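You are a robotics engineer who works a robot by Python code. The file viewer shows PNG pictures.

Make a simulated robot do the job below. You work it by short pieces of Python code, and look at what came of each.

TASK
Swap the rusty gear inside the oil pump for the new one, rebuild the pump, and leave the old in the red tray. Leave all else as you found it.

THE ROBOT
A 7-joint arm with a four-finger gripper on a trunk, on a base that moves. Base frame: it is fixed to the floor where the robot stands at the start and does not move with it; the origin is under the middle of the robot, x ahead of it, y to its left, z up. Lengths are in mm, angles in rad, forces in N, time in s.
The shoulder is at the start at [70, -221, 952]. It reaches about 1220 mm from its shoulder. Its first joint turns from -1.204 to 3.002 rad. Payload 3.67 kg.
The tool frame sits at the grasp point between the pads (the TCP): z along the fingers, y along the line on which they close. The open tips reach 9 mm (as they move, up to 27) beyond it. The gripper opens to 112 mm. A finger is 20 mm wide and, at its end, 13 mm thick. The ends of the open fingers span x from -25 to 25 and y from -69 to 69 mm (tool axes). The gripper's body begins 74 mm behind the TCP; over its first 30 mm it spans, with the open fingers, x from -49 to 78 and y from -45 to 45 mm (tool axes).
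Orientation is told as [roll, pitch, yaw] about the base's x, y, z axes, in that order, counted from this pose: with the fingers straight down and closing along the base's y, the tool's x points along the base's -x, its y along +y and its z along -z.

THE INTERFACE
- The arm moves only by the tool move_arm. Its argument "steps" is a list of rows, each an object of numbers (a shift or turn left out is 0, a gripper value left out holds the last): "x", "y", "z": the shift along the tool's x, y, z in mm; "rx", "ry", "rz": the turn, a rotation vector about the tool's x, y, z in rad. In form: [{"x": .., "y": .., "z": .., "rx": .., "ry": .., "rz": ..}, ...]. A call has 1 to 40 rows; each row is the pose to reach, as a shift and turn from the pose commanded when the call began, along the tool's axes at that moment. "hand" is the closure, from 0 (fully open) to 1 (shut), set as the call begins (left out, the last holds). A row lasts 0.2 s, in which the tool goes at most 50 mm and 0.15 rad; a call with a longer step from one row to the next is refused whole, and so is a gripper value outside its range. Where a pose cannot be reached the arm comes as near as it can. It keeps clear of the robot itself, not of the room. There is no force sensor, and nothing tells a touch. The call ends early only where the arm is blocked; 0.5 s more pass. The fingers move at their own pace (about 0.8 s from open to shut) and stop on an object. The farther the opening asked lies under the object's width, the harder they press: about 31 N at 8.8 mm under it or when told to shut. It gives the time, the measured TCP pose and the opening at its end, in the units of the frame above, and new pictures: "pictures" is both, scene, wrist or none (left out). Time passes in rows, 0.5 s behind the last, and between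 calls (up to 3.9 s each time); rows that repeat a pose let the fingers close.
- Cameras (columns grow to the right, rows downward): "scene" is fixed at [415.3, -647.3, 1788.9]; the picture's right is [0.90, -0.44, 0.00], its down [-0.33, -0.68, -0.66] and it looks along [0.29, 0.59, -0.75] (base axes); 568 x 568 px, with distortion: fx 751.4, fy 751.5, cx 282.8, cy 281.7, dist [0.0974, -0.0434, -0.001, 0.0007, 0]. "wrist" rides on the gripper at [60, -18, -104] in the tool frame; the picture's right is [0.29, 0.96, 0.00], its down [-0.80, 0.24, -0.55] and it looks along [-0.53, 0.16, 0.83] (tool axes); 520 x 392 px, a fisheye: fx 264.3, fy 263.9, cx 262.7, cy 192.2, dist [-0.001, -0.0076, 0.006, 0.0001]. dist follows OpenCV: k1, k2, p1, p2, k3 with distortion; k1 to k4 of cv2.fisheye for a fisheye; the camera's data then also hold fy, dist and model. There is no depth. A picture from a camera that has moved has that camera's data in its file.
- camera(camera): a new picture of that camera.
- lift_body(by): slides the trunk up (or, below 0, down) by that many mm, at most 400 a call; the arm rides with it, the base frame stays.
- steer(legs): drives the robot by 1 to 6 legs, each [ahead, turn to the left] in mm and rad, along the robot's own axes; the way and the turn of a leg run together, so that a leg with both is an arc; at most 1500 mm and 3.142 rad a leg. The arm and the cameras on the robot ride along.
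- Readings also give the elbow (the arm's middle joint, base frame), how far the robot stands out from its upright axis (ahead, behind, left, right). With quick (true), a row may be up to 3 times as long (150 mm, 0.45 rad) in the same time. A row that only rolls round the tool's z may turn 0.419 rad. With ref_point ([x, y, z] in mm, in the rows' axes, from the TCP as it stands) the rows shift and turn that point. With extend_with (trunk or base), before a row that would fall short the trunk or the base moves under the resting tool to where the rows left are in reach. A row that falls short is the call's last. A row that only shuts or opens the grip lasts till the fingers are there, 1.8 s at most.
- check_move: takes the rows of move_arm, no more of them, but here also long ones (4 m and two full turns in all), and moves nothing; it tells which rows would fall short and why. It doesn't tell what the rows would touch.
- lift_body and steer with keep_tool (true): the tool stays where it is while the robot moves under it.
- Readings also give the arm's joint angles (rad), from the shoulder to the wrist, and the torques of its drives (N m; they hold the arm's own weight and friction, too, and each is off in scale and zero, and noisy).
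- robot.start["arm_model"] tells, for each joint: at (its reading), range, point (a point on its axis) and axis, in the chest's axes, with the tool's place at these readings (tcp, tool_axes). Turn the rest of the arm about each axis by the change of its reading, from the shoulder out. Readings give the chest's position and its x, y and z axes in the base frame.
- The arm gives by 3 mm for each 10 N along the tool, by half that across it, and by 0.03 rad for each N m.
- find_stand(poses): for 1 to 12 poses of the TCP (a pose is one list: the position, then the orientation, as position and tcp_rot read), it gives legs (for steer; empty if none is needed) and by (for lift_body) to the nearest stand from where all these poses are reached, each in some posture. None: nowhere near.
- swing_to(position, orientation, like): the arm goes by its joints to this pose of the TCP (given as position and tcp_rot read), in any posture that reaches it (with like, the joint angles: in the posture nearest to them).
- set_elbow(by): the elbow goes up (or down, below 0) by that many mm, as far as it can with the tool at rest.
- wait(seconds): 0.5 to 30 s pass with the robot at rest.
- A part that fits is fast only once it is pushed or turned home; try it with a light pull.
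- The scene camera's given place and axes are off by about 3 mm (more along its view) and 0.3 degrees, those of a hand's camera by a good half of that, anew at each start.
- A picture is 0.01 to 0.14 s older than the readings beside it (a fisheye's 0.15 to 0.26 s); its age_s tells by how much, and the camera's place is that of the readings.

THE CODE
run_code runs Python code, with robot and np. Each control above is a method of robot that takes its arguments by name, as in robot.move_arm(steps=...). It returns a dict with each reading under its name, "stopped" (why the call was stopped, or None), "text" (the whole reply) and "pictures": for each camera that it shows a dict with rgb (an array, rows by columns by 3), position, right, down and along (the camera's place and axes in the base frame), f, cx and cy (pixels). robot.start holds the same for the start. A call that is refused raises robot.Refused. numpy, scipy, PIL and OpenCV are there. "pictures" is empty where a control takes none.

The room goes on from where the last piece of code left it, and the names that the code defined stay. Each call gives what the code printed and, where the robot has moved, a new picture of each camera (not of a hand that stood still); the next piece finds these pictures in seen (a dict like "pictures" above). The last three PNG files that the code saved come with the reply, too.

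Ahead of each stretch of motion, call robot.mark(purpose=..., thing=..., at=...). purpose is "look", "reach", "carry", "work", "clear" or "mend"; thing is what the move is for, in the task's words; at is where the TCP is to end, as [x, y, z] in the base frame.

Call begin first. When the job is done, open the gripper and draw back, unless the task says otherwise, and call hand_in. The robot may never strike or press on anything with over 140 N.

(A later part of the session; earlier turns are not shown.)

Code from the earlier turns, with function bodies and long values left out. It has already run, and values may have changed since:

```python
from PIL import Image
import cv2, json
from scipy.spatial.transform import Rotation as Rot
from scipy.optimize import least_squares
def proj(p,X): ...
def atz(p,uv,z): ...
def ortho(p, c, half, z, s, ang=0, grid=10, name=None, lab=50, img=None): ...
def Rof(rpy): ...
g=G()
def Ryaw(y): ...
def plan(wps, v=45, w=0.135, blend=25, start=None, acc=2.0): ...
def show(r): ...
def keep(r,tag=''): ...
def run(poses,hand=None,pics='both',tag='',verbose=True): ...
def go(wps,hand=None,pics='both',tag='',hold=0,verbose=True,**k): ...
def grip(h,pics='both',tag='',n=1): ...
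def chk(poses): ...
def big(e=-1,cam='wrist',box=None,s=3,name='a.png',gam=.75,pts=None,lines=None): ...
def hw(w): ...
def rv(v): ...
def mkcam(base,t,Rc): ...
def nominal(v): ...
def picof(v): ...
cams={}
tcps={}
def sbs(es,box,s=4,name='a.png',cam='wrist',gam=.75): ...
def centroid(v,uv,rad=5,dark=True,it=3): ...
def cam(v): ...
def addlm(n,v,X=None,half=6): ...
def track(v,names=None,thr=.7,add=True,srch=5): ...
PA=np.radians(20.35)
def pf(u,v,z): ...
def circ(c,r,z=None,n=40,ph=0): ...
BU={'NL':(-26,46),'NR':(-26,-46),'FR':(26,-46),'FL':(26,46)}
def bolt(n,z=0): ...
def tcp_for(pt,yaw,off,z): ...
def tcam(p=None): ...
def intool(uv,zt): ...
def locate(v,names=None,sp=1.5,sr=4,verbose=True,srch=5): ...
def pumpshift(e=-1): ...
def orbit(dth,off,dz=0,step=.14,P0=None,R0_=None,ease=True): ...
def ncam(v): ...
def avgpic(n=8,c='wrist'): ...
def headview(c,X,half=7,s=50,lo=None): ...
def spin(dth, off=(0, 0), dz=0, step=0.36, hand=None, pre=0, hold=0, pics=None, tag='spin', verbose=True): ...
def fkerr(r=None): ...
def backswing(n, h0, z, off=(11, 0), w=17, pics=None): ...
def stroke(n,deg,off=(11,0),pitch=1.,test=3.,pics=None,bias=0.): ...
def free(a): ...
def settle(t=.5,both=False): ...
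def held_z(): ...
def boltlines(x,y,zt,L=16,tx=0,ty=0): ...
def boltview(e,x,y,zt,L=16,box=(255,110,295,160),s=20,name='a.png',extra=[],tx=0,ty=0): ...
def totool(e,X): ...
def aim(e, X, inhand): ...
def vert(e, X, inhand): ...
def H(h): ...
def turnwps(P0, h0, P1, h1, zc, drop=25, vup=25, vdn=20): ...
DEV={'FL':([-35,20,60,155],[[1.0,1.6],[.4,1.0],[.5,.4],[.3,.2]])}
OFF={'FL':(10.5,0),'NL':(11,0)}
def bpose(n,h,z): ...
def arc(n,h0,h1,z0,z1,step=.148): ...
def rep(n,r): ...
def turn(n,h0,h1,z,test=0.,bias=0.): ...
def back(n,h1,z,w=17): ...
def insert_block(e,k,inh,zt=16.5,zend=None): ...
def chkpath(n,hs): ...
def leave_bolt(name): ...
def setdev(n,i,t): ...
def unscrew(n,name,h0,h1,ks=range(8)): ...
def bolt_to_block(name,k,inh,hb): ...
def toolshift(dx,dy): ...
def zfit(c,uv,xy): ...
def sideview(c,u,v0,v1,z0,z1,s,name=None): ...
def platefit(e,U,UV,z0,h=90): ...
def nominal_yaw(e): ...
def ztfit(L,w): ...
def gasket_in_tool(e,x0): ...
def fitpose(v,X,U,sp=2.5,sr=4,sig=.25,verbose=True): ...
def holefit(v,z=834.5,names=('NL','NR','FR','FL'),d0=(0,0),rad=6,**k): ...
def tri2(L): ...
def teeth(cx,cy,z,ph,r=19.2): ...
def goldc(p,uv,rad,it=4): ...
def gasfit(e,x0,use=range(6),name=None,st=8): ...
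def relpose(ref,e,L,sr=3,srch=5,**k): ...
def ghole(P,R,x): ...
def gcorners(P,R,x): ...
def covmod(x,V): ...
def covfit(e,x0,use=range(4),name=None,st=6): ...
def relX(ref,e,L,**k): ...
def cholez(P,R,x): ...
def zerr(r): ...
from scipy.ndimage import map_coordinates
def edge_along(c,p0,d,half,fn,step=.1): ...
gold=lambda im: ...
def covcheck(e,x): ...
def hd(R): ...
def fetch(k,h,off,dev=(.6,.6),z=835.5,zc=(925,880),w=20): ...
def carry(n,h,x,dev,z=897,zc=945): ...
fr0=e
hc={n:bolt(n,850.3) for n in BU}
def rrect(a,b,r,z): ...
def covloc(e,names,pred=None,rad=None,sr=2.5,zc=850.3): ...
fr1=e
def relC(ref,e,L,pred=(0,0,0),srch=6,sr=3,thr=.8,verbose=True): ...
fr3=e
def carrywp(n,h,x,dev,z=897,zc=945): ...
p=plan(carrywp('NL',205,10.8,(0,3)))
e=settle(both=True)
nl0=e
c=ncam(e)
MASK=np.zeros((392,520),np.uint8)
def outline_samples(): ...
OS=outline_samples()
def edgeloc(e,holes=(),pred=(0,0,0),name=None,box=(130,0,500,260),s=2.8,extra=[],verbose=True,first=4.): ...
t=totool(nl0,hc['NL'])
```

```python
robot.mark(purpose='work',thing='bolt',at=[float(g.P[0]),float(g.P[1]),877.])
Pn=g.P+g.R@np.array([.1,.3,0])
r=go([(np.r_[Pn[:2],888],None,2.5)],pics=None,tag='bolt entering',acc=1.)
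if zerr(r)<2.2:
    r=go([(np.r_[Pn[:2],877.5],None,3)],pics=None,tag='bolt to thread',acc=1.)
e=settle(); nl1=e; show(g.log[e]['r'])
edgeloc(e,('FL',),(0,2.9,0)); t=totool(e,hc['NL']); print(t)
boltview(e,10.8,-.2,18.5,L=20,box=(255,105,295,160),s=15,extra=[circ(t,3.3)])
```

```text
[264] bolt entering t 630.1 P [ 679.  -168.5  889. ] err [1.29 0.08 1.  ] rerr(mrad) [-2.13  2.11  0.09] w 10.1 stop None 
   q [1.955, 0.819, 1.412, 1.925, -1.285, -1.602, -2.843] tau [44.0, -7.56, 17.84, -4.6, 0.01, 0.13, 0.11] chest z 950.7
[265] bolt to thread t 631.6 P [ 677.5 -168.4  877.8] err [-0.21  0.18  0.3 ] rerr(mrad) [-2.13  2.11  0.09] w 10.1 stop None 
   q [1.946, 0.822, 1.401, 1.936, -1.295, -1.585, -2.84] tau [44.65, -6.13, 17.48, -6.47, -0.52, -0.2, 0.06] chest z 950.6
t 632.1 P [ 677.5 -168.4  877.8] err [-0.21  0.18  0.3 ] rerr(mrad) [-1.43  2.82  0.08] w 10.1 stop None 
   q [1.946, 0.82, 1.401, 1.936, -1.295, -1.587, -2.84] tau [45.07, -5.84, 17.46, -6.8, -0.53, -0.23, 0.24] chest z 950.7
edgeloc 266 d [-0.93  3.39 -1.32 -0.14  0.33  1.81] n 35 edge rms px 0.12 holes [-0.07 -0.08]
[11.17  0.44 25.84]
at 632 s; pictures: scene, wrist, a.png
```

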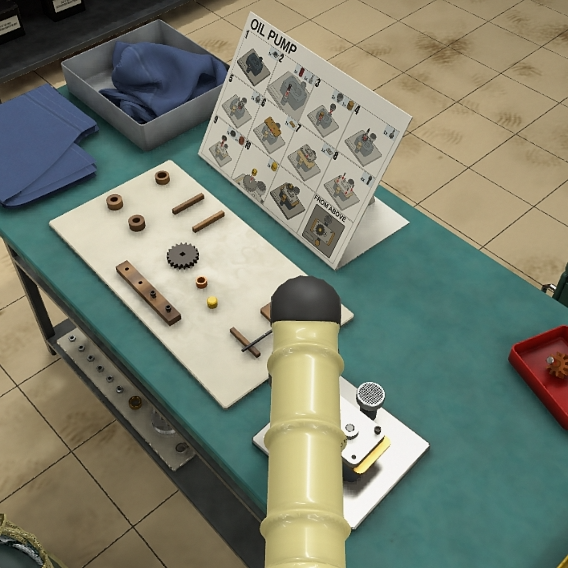

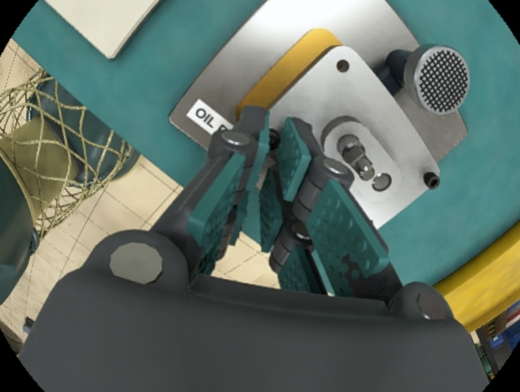

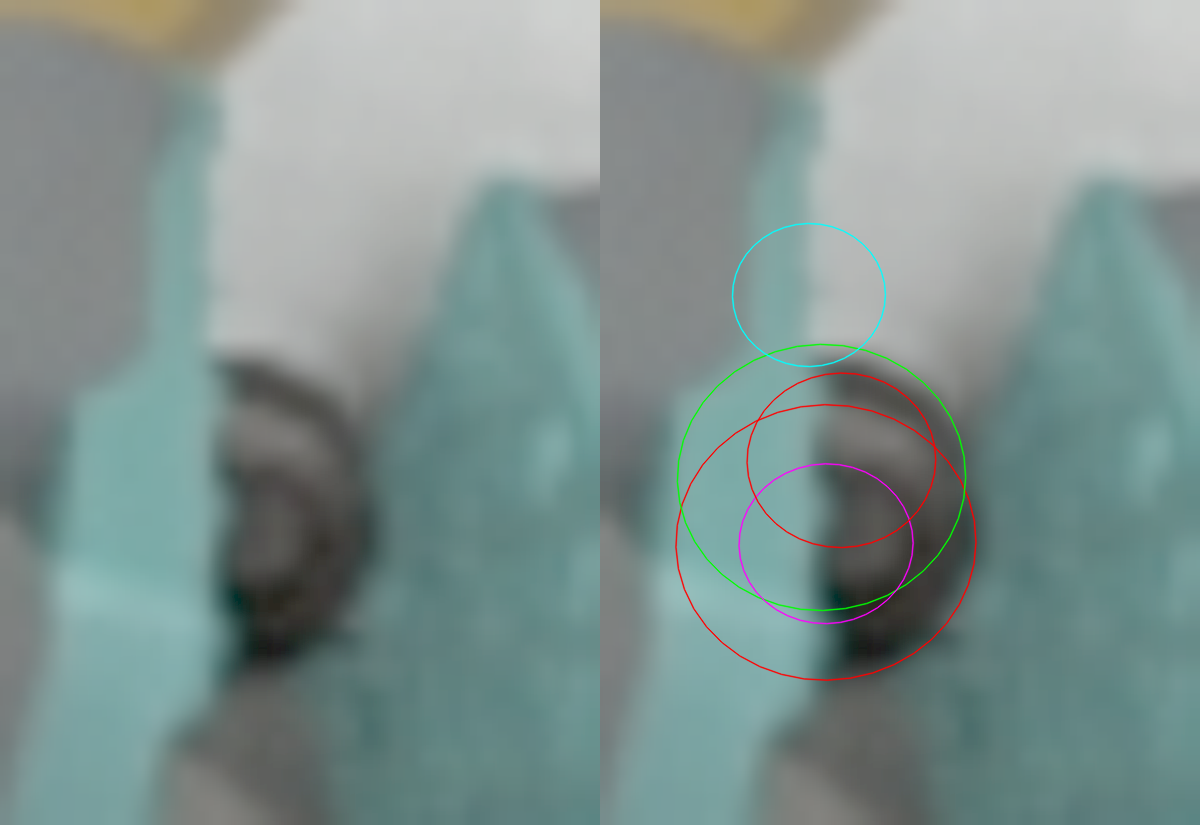

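```python
OFF['NL']=(11.0,-.2); OFF['FR']=(10.8,-.2); OFF['FL']=(10.8,-.2); OFF['NR']=(-10.5,-.2)
DEV['NL']=([22,205],[[0.0,3.7],[-.3,3.1]]); g.turn={n:0. for n in BU}
def rep2(n,r):
    P=np.array(r['position']); Rm=Rof(r['tcp_rot']); re=Rot.from_matrix(Rm@g.R.T).as_rotvec()*1000
    print(len(g.log)-1,n,'turn %.0f'%g.turn[n],'err',np.round(P-g.P,1),'rerr',re.round(1),'w',r['gripper_width'],'tau',r['joint torques'],r['stopped'])
def tstroke(n,h0,h1,z,test=0.,closed=False):
    z1=z+(h1-h0)/360; p=([] if closed else [bpose(n,h0,z)]*2)+arc(n,h0,h1,z,z1)
    if test: p+=[bpose(n,h1,z1+test)]
    r=run(p,1,None,'turn '+n,verbose=False); g.turn[n]+=h1-h0; g.head=h1; rep2(n,r)
    if r['stopped']: raise Exception(r['text'])
    return r
print(bpose('NL',205,876.6)[0]-g.P)
tstroke('NL',205,22,876.6,test=3.5,closed=True); e=settle(); nl2=e; rep2('NL',g.log[e]['r'])
edgeloc(e,('NR',),(0,3.7,-2),name='b.png',box=(60,0,480,280),s=2.4); t=totool(e,hc['NL']); print(t)
boltview(e,t[0],t[1],t[2]-9.5,L=3.5,box=(255,105,295,160),s=15)
```

```text
[-0.12 -0.1  -0.9 ]
267 NL turn -183 err [ 0.5  0.1 -2.6] rerr [ 5.8  2.6 -3.1] w 10.1 tau [50.46, -8.04, 19.6, -9.14, -0.27, -1.11, 0.24] None
268 NL turn -183 err [ 0.5 -0.  -2.6] rerr [ 5.8  2.6 -3.1] w 10.1 tau [48.73, -7.46, 18.75, -9.14, -0.06, -1.05, 0.01] None
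edgeloc 268 d [ 0.25  4.62 -4.05  0.92  0.66 -1.4 ] n 36 edge rms px 0.13 holes [-0.02 -0.23]
[11.73 -0.7  25.28]
at 638 s; pictures: scene, wrist, b.png, a.png
```

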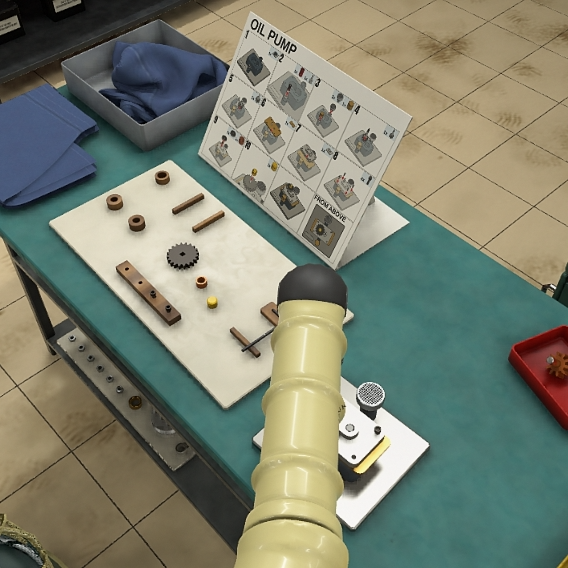

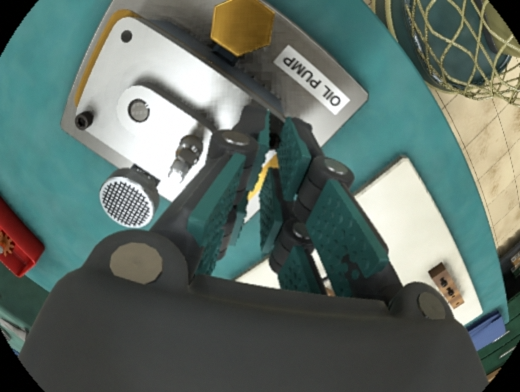

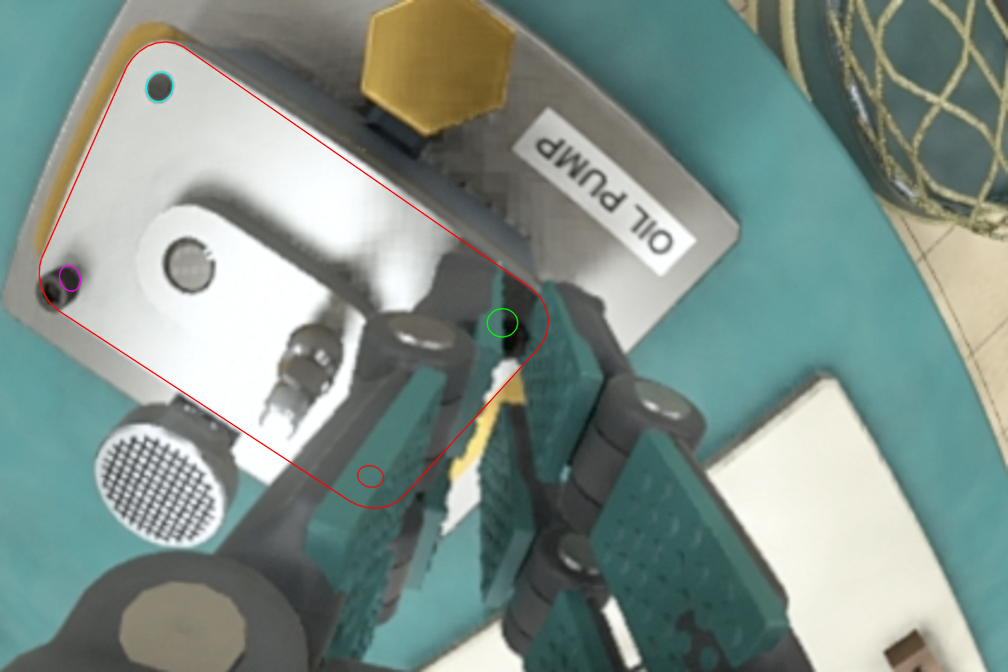

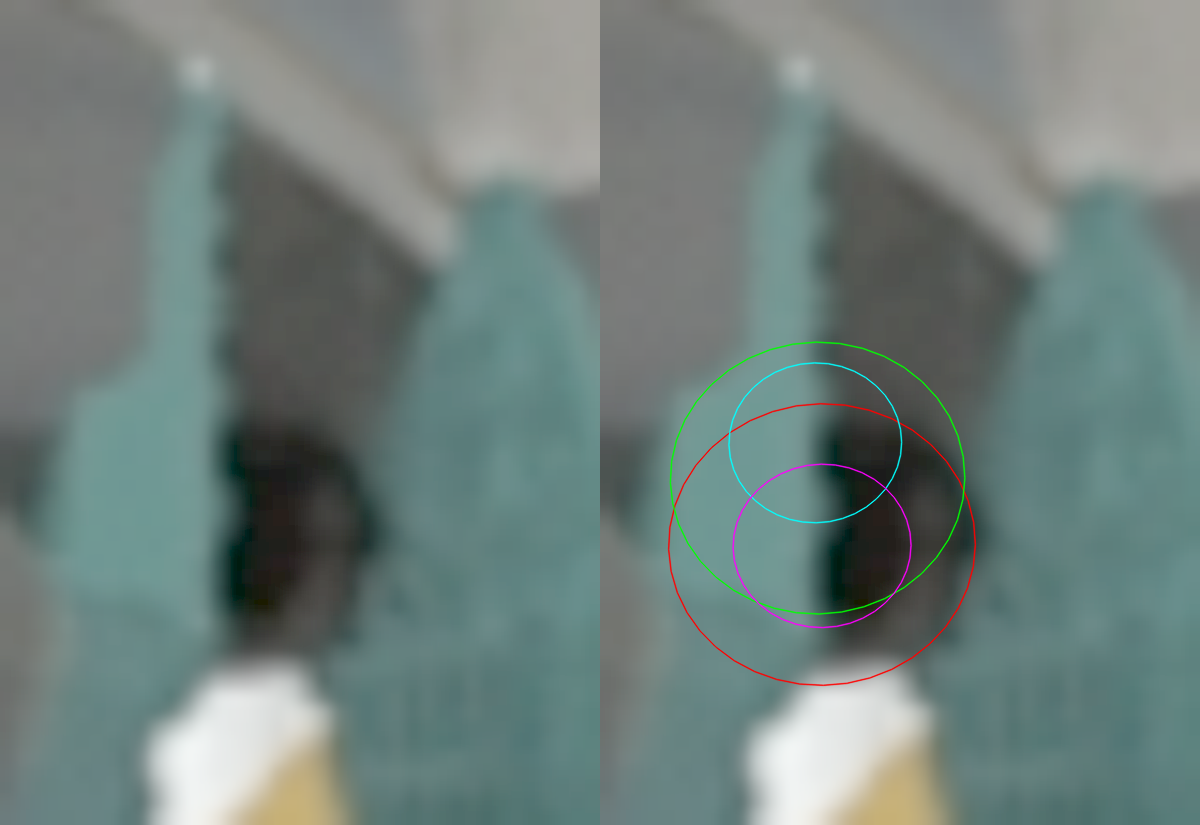

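```python
DEV['NL'][1][0]=[.3,4.3]
for k in range(6):
    back('NL',205,876.7); tstroke('NL',205,22,876.7)
back('NL',205,876.7); e=settle(); nl3=e
edgeloc(e,('FL',),(0,3,-1)); t=totool(e,hc['NL']); print(t)
boltview(e,t[0],t[1],t[2]-6.5,L=.5,box=(250,110,295,160),s=14)
```

```text
270 NL turn -366 err [1.3 2.1 1. ] rerr [ 6.3 -2.4  2.9] w 9.9 tau [46.02, -7.75, 15.69, -9.22, -0.56, -1.15, 0.08] None
272 NL turn -549 err [1.3 1.1 0.6] rerr [ 6.9 -4.6 -2.1] w 10.2 tau [45.02, -7.7, 15.8, -6.39, -0.05, -1.39, 0.26] None
274 NL turn -732 err [0.9 2.2 1.6] rerr [ 4.9 -0.9 -1.1] w 8.5 tau [43.79, -7.9, 14.01, -5.75, 0.33, -1.56, 0.16] None
276 NL turn -915 err [2.3 1.4 1.2] rerr [ 8.4 -1.8 -1.1] w 9.0 tau [44.23, -7.98, 14.22, -7.57, 0.06, -1.73, 0.08] None
278 NL turn -1098 err [2.2 1.4 0.4] rerr [ 8.4 -3.2  4.9] w 8.8 tau [44.12, -6.27, 13.92, -9.07, -0.31, -2.41, -0.02] None
280 NL turn -1281 err [1.  2.3 0.7] rerr [ 5.5 -3.1  1.9] w 8.8 tau [44.52, -6.36, 12.94, -8.88, -0.66, -1.22, 0.05] None
edgeloc 282 d [-0.56  3.13 -0.56 -0.02  0.1  -0.76] n 35 edge rms px 0.1 holes [ 0.04 -0.09]
[11.24 -0.02 25.8 ]
at 711 s; pictures: scene, wrist, a.png
```

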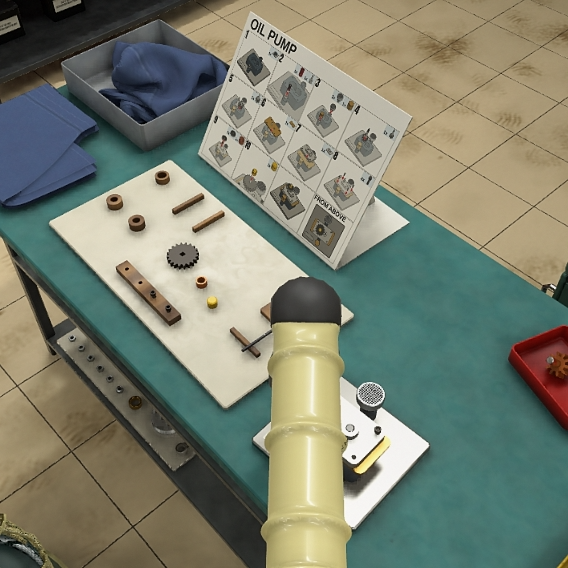

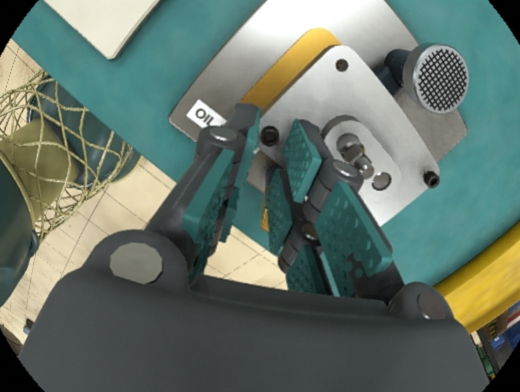

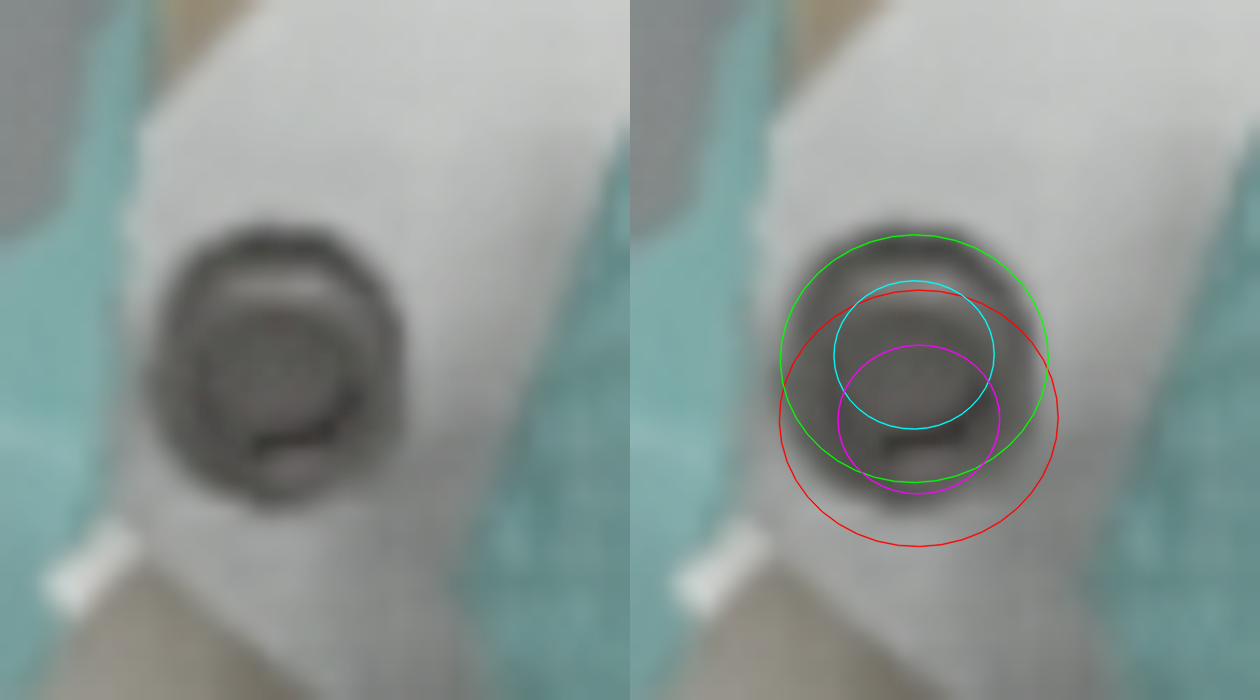

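```python
DEV['NL'][1][0]=[-.6,2.9]
def headsil(e,n,rad=13,show_=None):
    # silhouette centre of the head against the model of a seated head
    c=cam(e); X=bolt(n,853.3); u0=proj(c,X); r=5.6*264/np.linalg.norm(X-c['position'])
    im=c['rgb'].astype(float).mean(2); ang_=np.linspace(0,2*np.pi,36,endpoint=False); u=u0.copy()
    for it in range(3):
        E=[]
        for a in ang_:
            t=np.arange(r*.6,r*1.35,.2); v=map_coordinates(im,[u[1]+t*np.sin(a),u[0]+t*np.cos(a)],order=1); gd=v[6:]-v[:-6]; i=gd.argmax()
            if gd[i]>10: E.append(u+t[i+3]*np.array([np.cos(a),np.sin(a)]))
        E=np.array(E); s=least_squares(lambda q:np.linalg.norm(E-q[:2],axis=1)-q[2],np.r_[u,r],loss='soft_l1',f_scale=.4); u=s.x[:2]
    P,R=tcps[e]; Y=atz(c,u,853.3); dt=(Y-X)@R
    print(e,n,'head offset in tool (x,y) if seated',dt[:2].round(2),'r px',s.x[2].round(2),'n',len(E)); return dt
for e_,n_,h_ in ((22,'NL',()),(60,'FL',()),(89,'FR',()),(114,'NR',())):
    if 'wrist' in g.log[e_]['pics']:
        try:
            sv=cams.get(e_); edgeloc(e_,h_,(0.3,1,0)); headsil(e_,n_)
        except Exception as ex: print(e_,ex)
headsil(nl3,'NL'); edgeloc(fr3,('NR',),(0,3.5,0)); headsil(fr3,'FR')
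ims=[big(cam(e_),None,(250,112,292,160),9,None,gam=.5,lines=[circ(bolt(n_,850.3),4.7),circ(bolt(n_,856.3),4.7)]) for e_,n_ in ((22,'NL'),(60,'FL'),(89,'FR'),(nl3,'NL'))]
Image.fromarray(np.hstack(ims)).save('a.png')
```

```text
edgeloc 22 d [ 0.37  1.04 -0.35 -0.19 -0.07  0.22] n 35 edge rms px 0.11 holes []
22 NL head offset in tool (x,y) if seated [ 0.15 -0.33] r px 10.12 n 34
edgeloc 60 d [ 0.4   1.35  0.55  0.52 -0.07  4.37] n 40 edge rms px 0.17 holes []
60 FL head offset in tool (x,y) if seated [-0.12  0.01] r px 10.11 n 32
edgeloc 89 d [ 0.04  1.97 -0.63  1.18  0.27  3.3 ] n 32 edge rms px 0.17 holes []
89 FR head offset in tool (x,y) if seated [ 0.19 -0.5 ] r px 10.19 n 36
edgeloc 114 d [ 2.01  0.69  0.56 -0.18 -0.24  0.76] n 14 edge rms px 0.31 holes []
114 NR head offset in tool (x,y) if seated [-0.55 -1.47] r px 9.67 n 27
282 NL head offset in tool (x,y) if seated [ 0.55 -0.54] r px 10.08 n 36
edgeloc 256 d [-0.14  3.6  -0.75 -0.24 -0.42 -1.13] n 26 edge rms px 0.22 holes [ 0.12 -0.04]
256 FR head offset in tool (x,y) if seated [-1.8   0.93] r px 9.1 n 36
at 711 s; pictures: a.png
```

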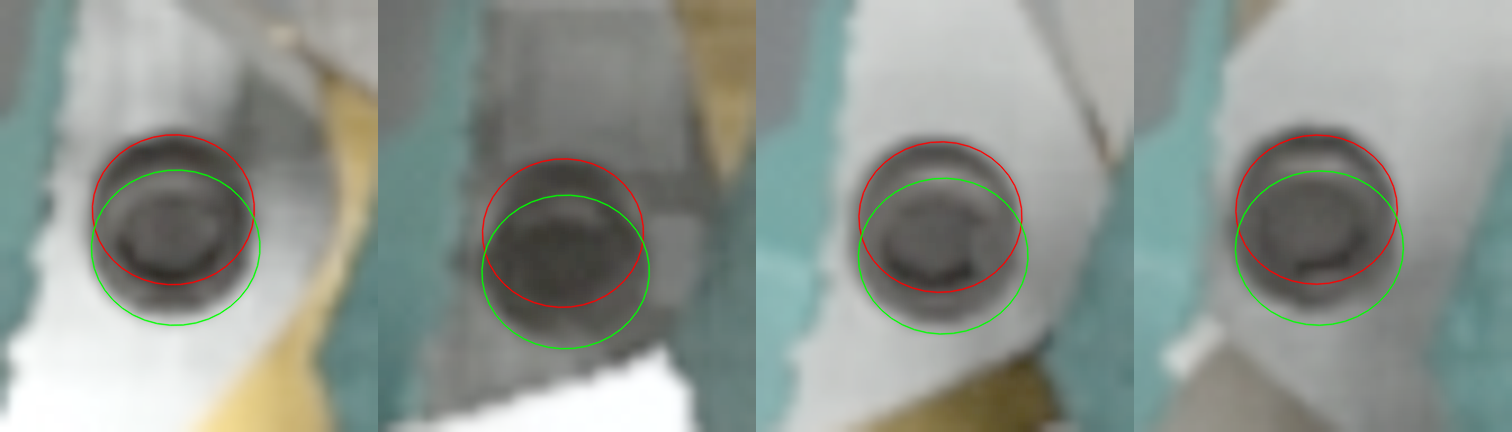

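```python
def socket(e,n,dt,s=40,ztop=856.3,navg=0):
    c=cam(e); P,R=tcps[e]; X=bolt(n,ztop)+R@np.array([dt[0],dt[1],0]); X[2]=ztop
    im=ortho(c,X,6.5,ztop,s,ang=PA,grid=0).astype(float); gy=im.mean(2); m=gy.shape[0]/2-.5
    a=np.linspace(0,2*np.pi,120,endpoint=False); out=[]
    for r in (2.2,2.6,3.0):
        v=map_coordinates(gy,[m-r*s*np.cos(a),m-r*s*np.sin(a)],order=1); z=(v*np.exp(6j*a)).mean(); out.append((round(np.degrees(np.angle(z))/6,1),round(abs(z),2)))
    lo,hi=np.percentile(gy[int(m-3.8*s):int(m+3.8*s),int(m-3.8*s):int(m+3.8*s)],[1,97]); print(e,'hex phase',out)
    return np.clip((im-lo)/(hi-lo)*220+15,0,255).astype(np.uint8)
def hq(e,n=8):
    L=[robot.camera(camera='wrist')['pictures']['wrist'] for i in range(n)]; p=dict(L[-1]); p['rgb']=np.round(np.mean([q['rgb'].astype(float) for q in L],0)).astype(np.uint8); g.log[e]['pics']['wrist']=p
hq(nl3); dt=headsil(nl3,'NL'); s0=socket(nl3,'NL',dt)
tstroke('NL',205,55,876.4)
run([bpose('NL',55,876.7)]*2,hw(17),None,'open',verbose=False); e=settle(); nl4=e; hq(e)
edgeloc(e,('NR',),(-.5,3,-1)); dt=headsil(e,'NL'); s1=socket(e,'NL',dt)
Image.fromarray(np.hstack([s0,s1])).save('a.png'); sbs([nl3,nl4],(252,118,288,154),16,'b.png',gam=.5)
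```

```text
282 NL head offset in tool (x,y) if seated [ 0.57 -0.55] r px 10.06 n 36
282 hex phase [(np.float64(-6.3), np.float64(0.94)), (np.float64(-8.9), np.float64(0.8)), (np.float64(-15.2), np.float64(0.2))]
283 NL turn -1431 err [0.5 0.9 1.3] rerr [ 5.5 -2.5 -2.1] w 8.9 tau [43.25, -7.41, 14.98, -6.09, -0.06, -1.09, -0.07] None
edgeloc 285 d [ 1.82  2.21 -2.76  0.    0.22  0.63] n 8 edge rms px 0.15 holes [-0.02  0.01]
285 NL head offset in tool (x,y) if seated [ 1.34 -2.63] r px 9.94 n 32
285 hex phase [(np.float64(24.3), np.float64(0.29)), (np.float64(-8.7), np.float64(0.04)), (np.float64(-6.6), np.float64(0.24))]
at 718 s; pictures: scene, wrist, a.png, b.png
```

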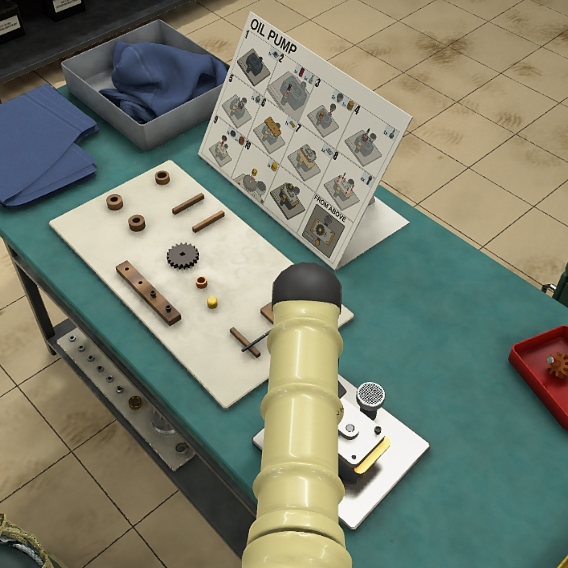

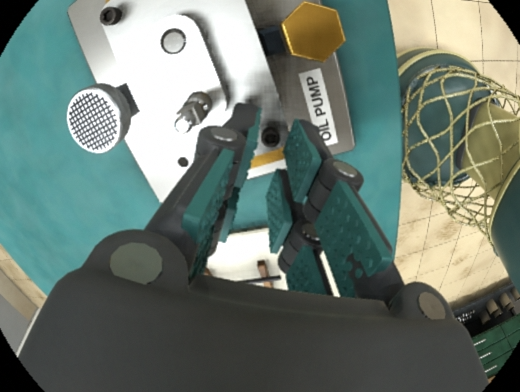

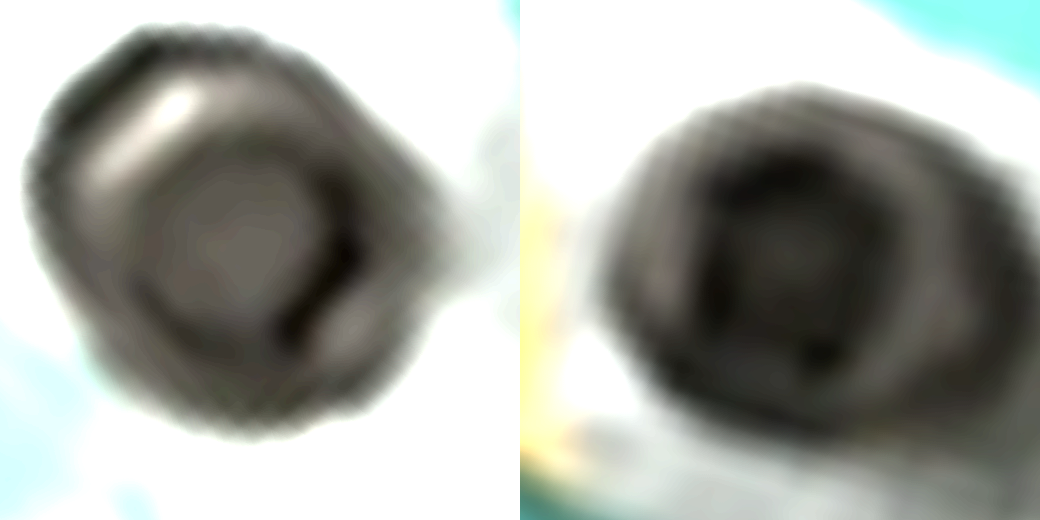

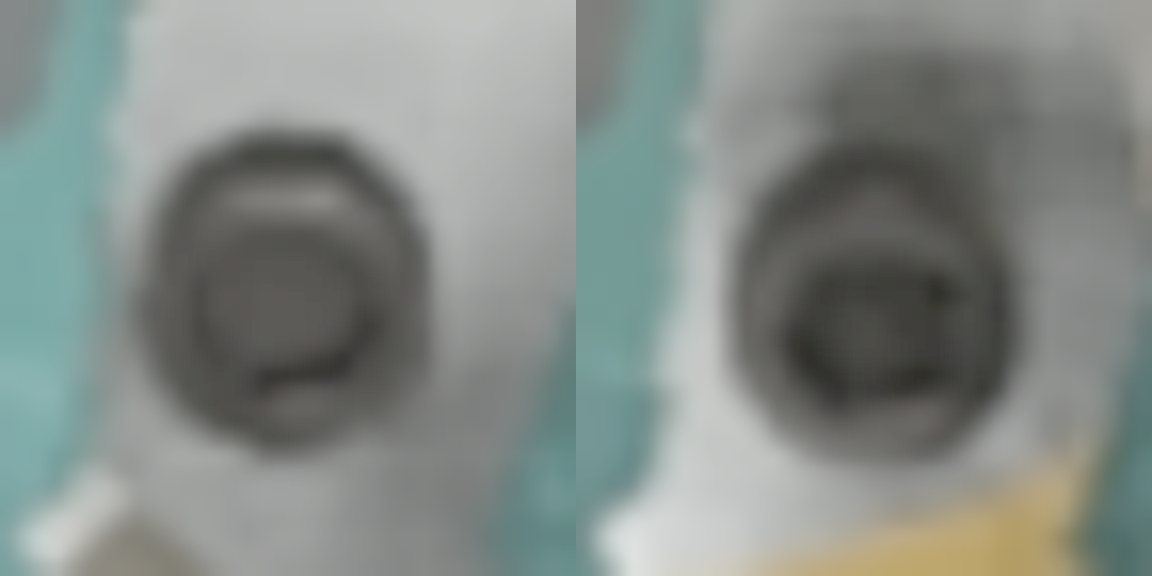

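```python
DEV['NL']=([22,55,205],[[-.6,2.9],[-.6,2.9],[-.3,3.1]])
def opencheck(n,z=876.7):
    run([bpose(n,g.head,z)]*2,hw(17),None,'open',verbose=False); e=settle(); hq(e,6); return e
back('NL',205,876.7); e=settle(); nl5=e; hq(e,6)
tstroke('NL',205,55,876.4); nl6=opencheck('NL')
sbs([nl3,nl4,nl5,nl6],(255,120,285,152),12,'b.png',gam=.5)
```

```text
288 NL turn -1581 err [ 0.5 -0.2  3.4] rerr [ 2.5  5.5 -3.1] w 0.0 tau [39.55, -10.53, 14.61, -7.24, -0.56, 0.15, 0.02] None
at 729 s; pictures: scene, wrist, b.png
```

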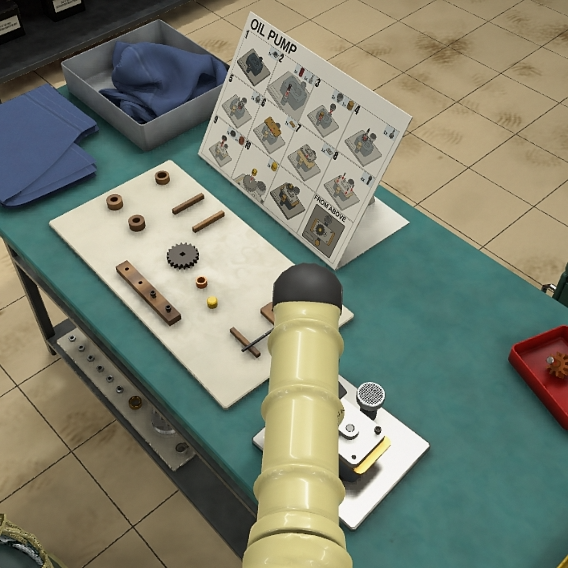

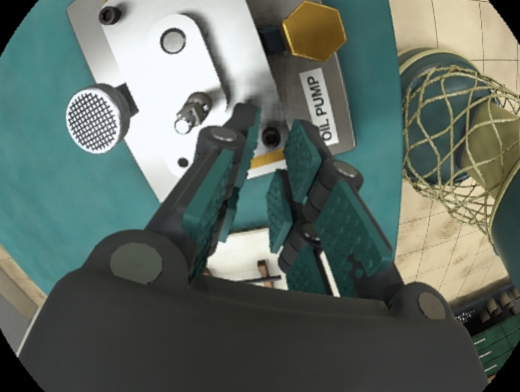

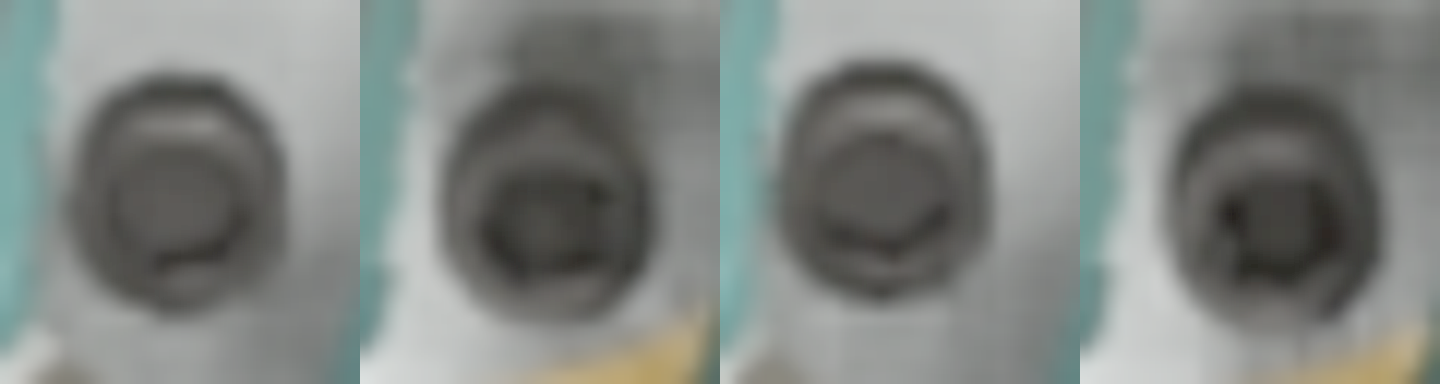

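```python
run([bpose('NL',55,875.0)],None,None,'deeper',verbose=False)
r=tstroke('NL',55,25,875.0); nl7=opencheck('NL',876.0)
sbs([nl4,nl6,nl7],(255,120,285,152),14,'b.png',gam=.5)
edgeloc(nl7,('NR',),(-.5,3,-1)); dt=headsil(nl7,'NL')
```

```text
292 NL turn -1611 err [0.2 0.6 0.1] rerr [2.8 2.8 0.5] w 9.1 tau [44.41, -8.29, 16.34, -7.1, -0.4, -0.04, 0.11] None
edgeloc 294 d [-0.16  3.3  -0.33  0.15  0.21  0.33] n 36 edge rms px 0.12 holes [-0.02 -0.09]
294 NL head offset in tool (x,y) if seated [-0.22  0.43] r px 10.16 n 36
at 733 s; pictures: scene, wrist, b.png
```

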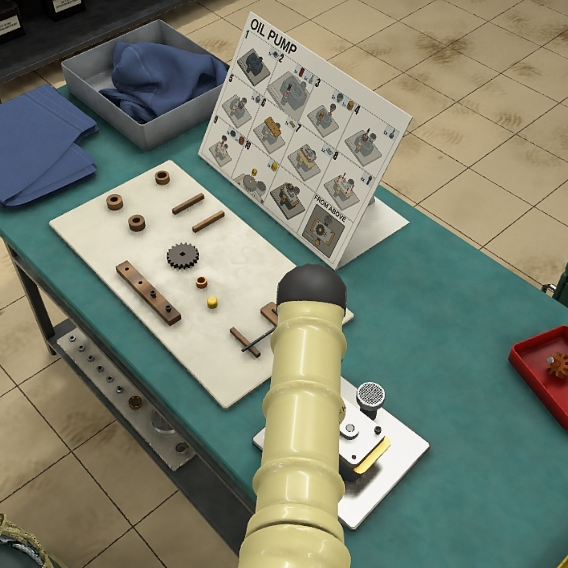

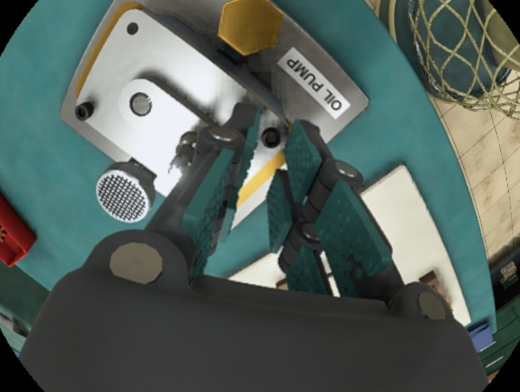

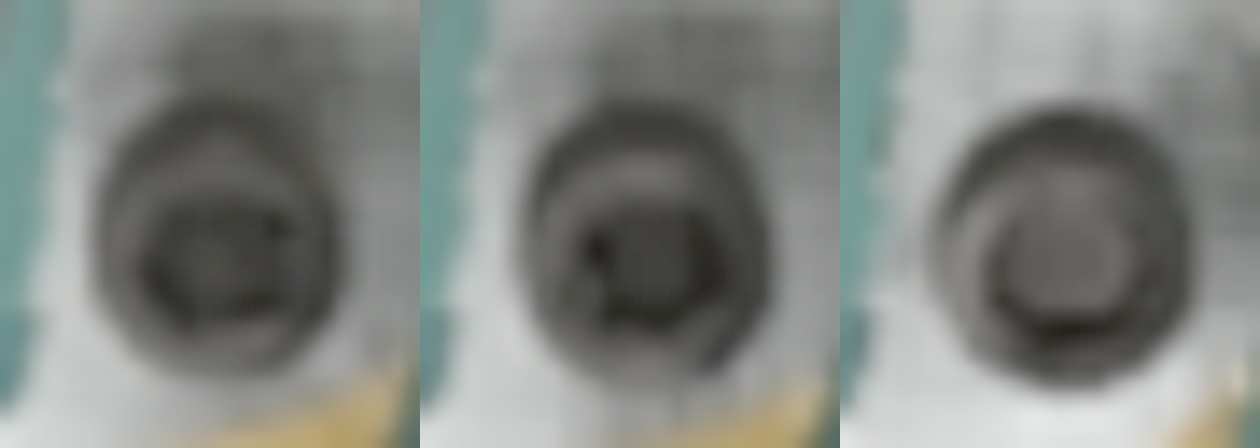

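```python
dt22=headsil(22,'NL'); dt=headsil(nl7,'NL')
a=socket(22,'NL',dt22); b=socket(nl7,'NL',dt)
edgeloc(nl5,('FL',),(-.5,3,-1)); dt5=headsil(nl5,'NL'); c_=socket(nl5,'NL',dt5)
Image.fromarray(np.hstack([a,b,c_])).save('a.png'); sbs([22,nl7],(252,118,288,154),16,'b.png',gam=.5)
for i in (26,27,28,61,63,65,90,92,115,117,283,288,292): print(i,g.log[i]['tag'],g.log[i]['r']['joint torques'][6],g.log[i]['r']['gripper_width'])
```

```text
22 NL head offset in tool (x,y) if seated [ 0.15 -0.33] r px 10.12 n 34
294 NL head offset in tool (x,y) if seated [-0.22  0.43] r px 10.16 n 36
22 hex phase [(np.float64(23.2), np.float64(0.43)), (np.float64(17.9), np.float64(0.23)), (np.float64(15.0), np.float64(0.23))]
294 hex phase [(np.float64(-5.1), np.float64(0.26)), (np.float64(-6.0), np.float64(0.67)), (np.float64(-9.2), np.float64(0.74))]
edgeloc 287 d [-0.15  2.49 -0.38 -0.11  0.19  0.24] n 35 edge rms px 0.1 holes [-0.01 -0.07]
287 NL head offset in tool (x,y) if seated [ 0.69 -0.51] r px 10.04 n 36
287 hex phase [(np.float64(22.5), np.float64(0.8)), (np.float64(22.4), np.float64(0.5)), (np.float64(14.1), np.float64(0.34))]
26 turn NL 0.1 9.5
27 turn NL2 0.27 8.5
28 pull NL 0.14 8.5
61 turn FL 0.36 10.2
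63 turn FL 0.35 8.7
65 turn FL 0.3 9.7
90 turn FR 0.26 8.8
92 turn FR 0.22 8.9
115 turn NR 0.17 9.9
117 turn NR 0.16 8.8
283 turn NL -0.07 8.9
288 turn NL 0.02 0.0
292 turn NL 0.11 9.1
at 733 s; pictures: a.png, b.png
```

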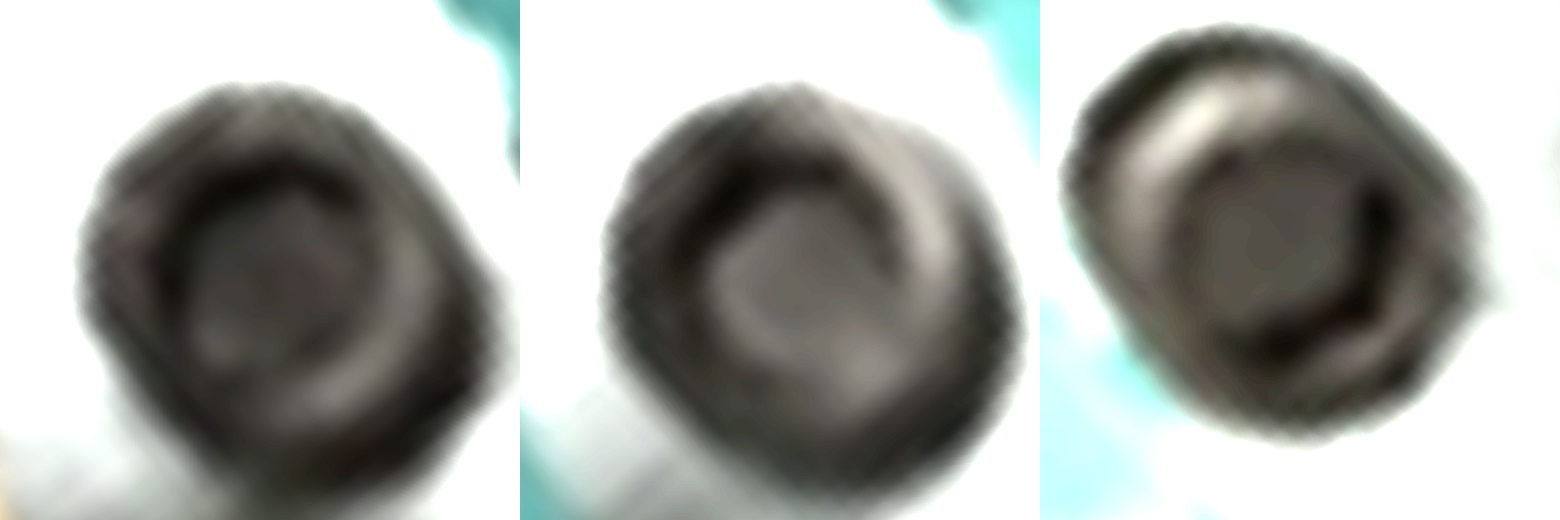

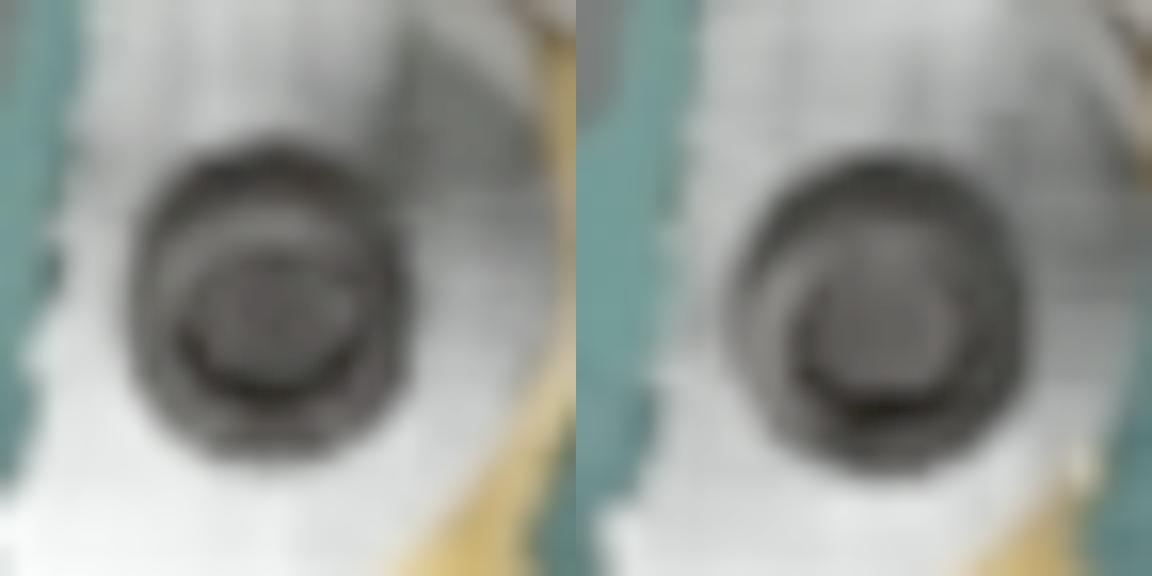

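```python
back('NL',85,875.3)
r=tstroke('NL',85,60,875.0); r=robot.wait(seconds=.5); keep(r,'settle'); rep2('NL',r)
```

```text
296 NL turn -1636 err [ 1.  -0.9  1.2] rerr [-2.5 -2.6  1.6] w 8.9 tau [42.41, -10.36, 15.14, -5.87, 0.54, 0.25, 0.21] None
297 NL turn -1636 err [ 1.  -0.8  1.1] rerr [-0.2 -1.  -2.4] w 8.9 tau [41.45, -9.29, 15.63, -5.48, 0.33, 0.5, 0.18] None
at 738 s; pictures: scene, wrist
```

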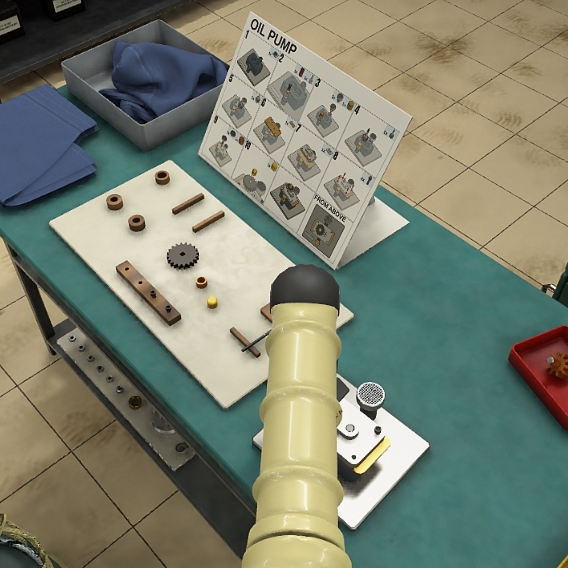

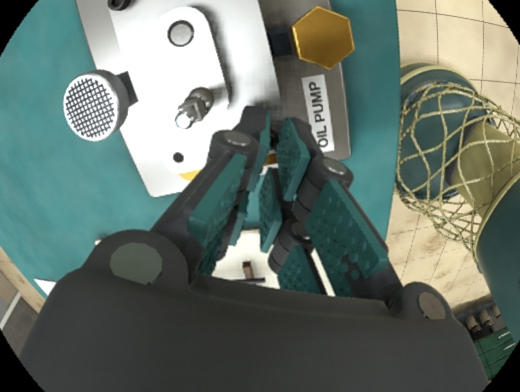

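```python
r=tstroke('NL',60,25,875.0,closed=True)
if r['gripper_width']<9.3:
    back('NL',205,875.3); r=tstroke('NL',205,55,875.1)
```

```text
298 NL turn -1671 err [0.7 1.  1. ] rerr [-0.1  7.1  2.5] w 10.0 tau [43.29, -9.8, 15.68, -7.49, -1.2, 0.34, 0.12] None
at 739 s; pictures: scene, wrist
```

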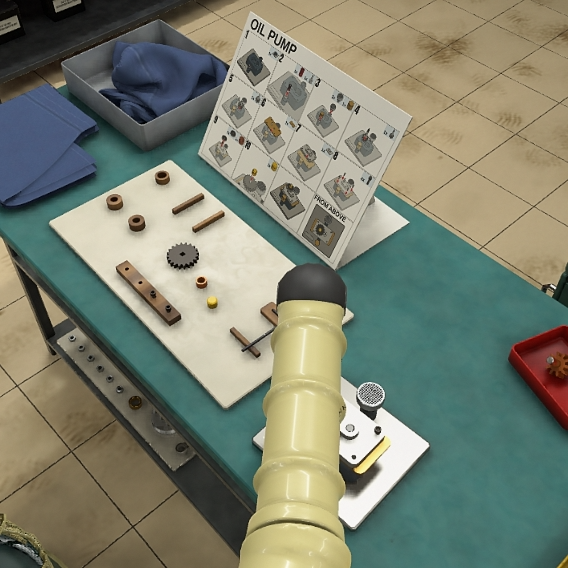

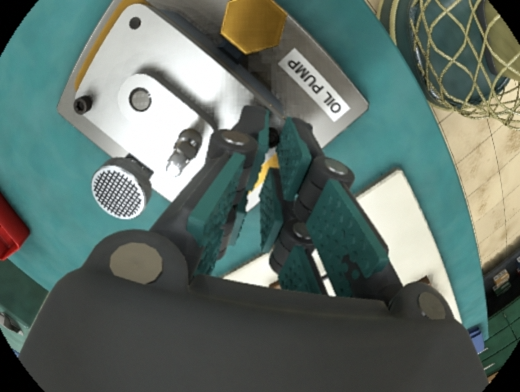

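```python
nl8=opencheck('NL',876.0)
edgeloc(nl8,('NR',),(-.5,3,-1)); dt8=headsil(nl8,'NL'); a=socket(nl7,'NL',headsil(nl7,'NL')); b=socket(nl8,'NL',dt8)
Image.fromarray(np.hstack([a,b])).save('a.png'); sbs([nl7,nl8],(252,118,288,154),16,'b.png',gam=.5)
```

```text
edgeloc 300 d [ 0.8   2.68  0.1  -0.13 -0.05  0.62] n 35 edge rms px 0.13 holes [-0.04 -0.07]
300 NL head offset in tool (x,y) if seated [-0.27  0.4 ] r px 10.08 n 36
294 NL head offset in tool (x,y) if seated [-0.22  0.43] r px 10.16 n 36
294 hex phase [(np.float64(-5.1), np.float64(0.26)), (np.float64(-6.0), np.float64(0.67)), (np.float64(-9.2), np.float64(0.74))]
300 hex phase [(np.float64(-24.5), np.float64(0.32)), (np.float64(-17.4), np.float64(0.74)), (np.float64(-18.6), np.float64(1.02))]
at 740 s; pictures: scene, wrist, a.png, b.png
```

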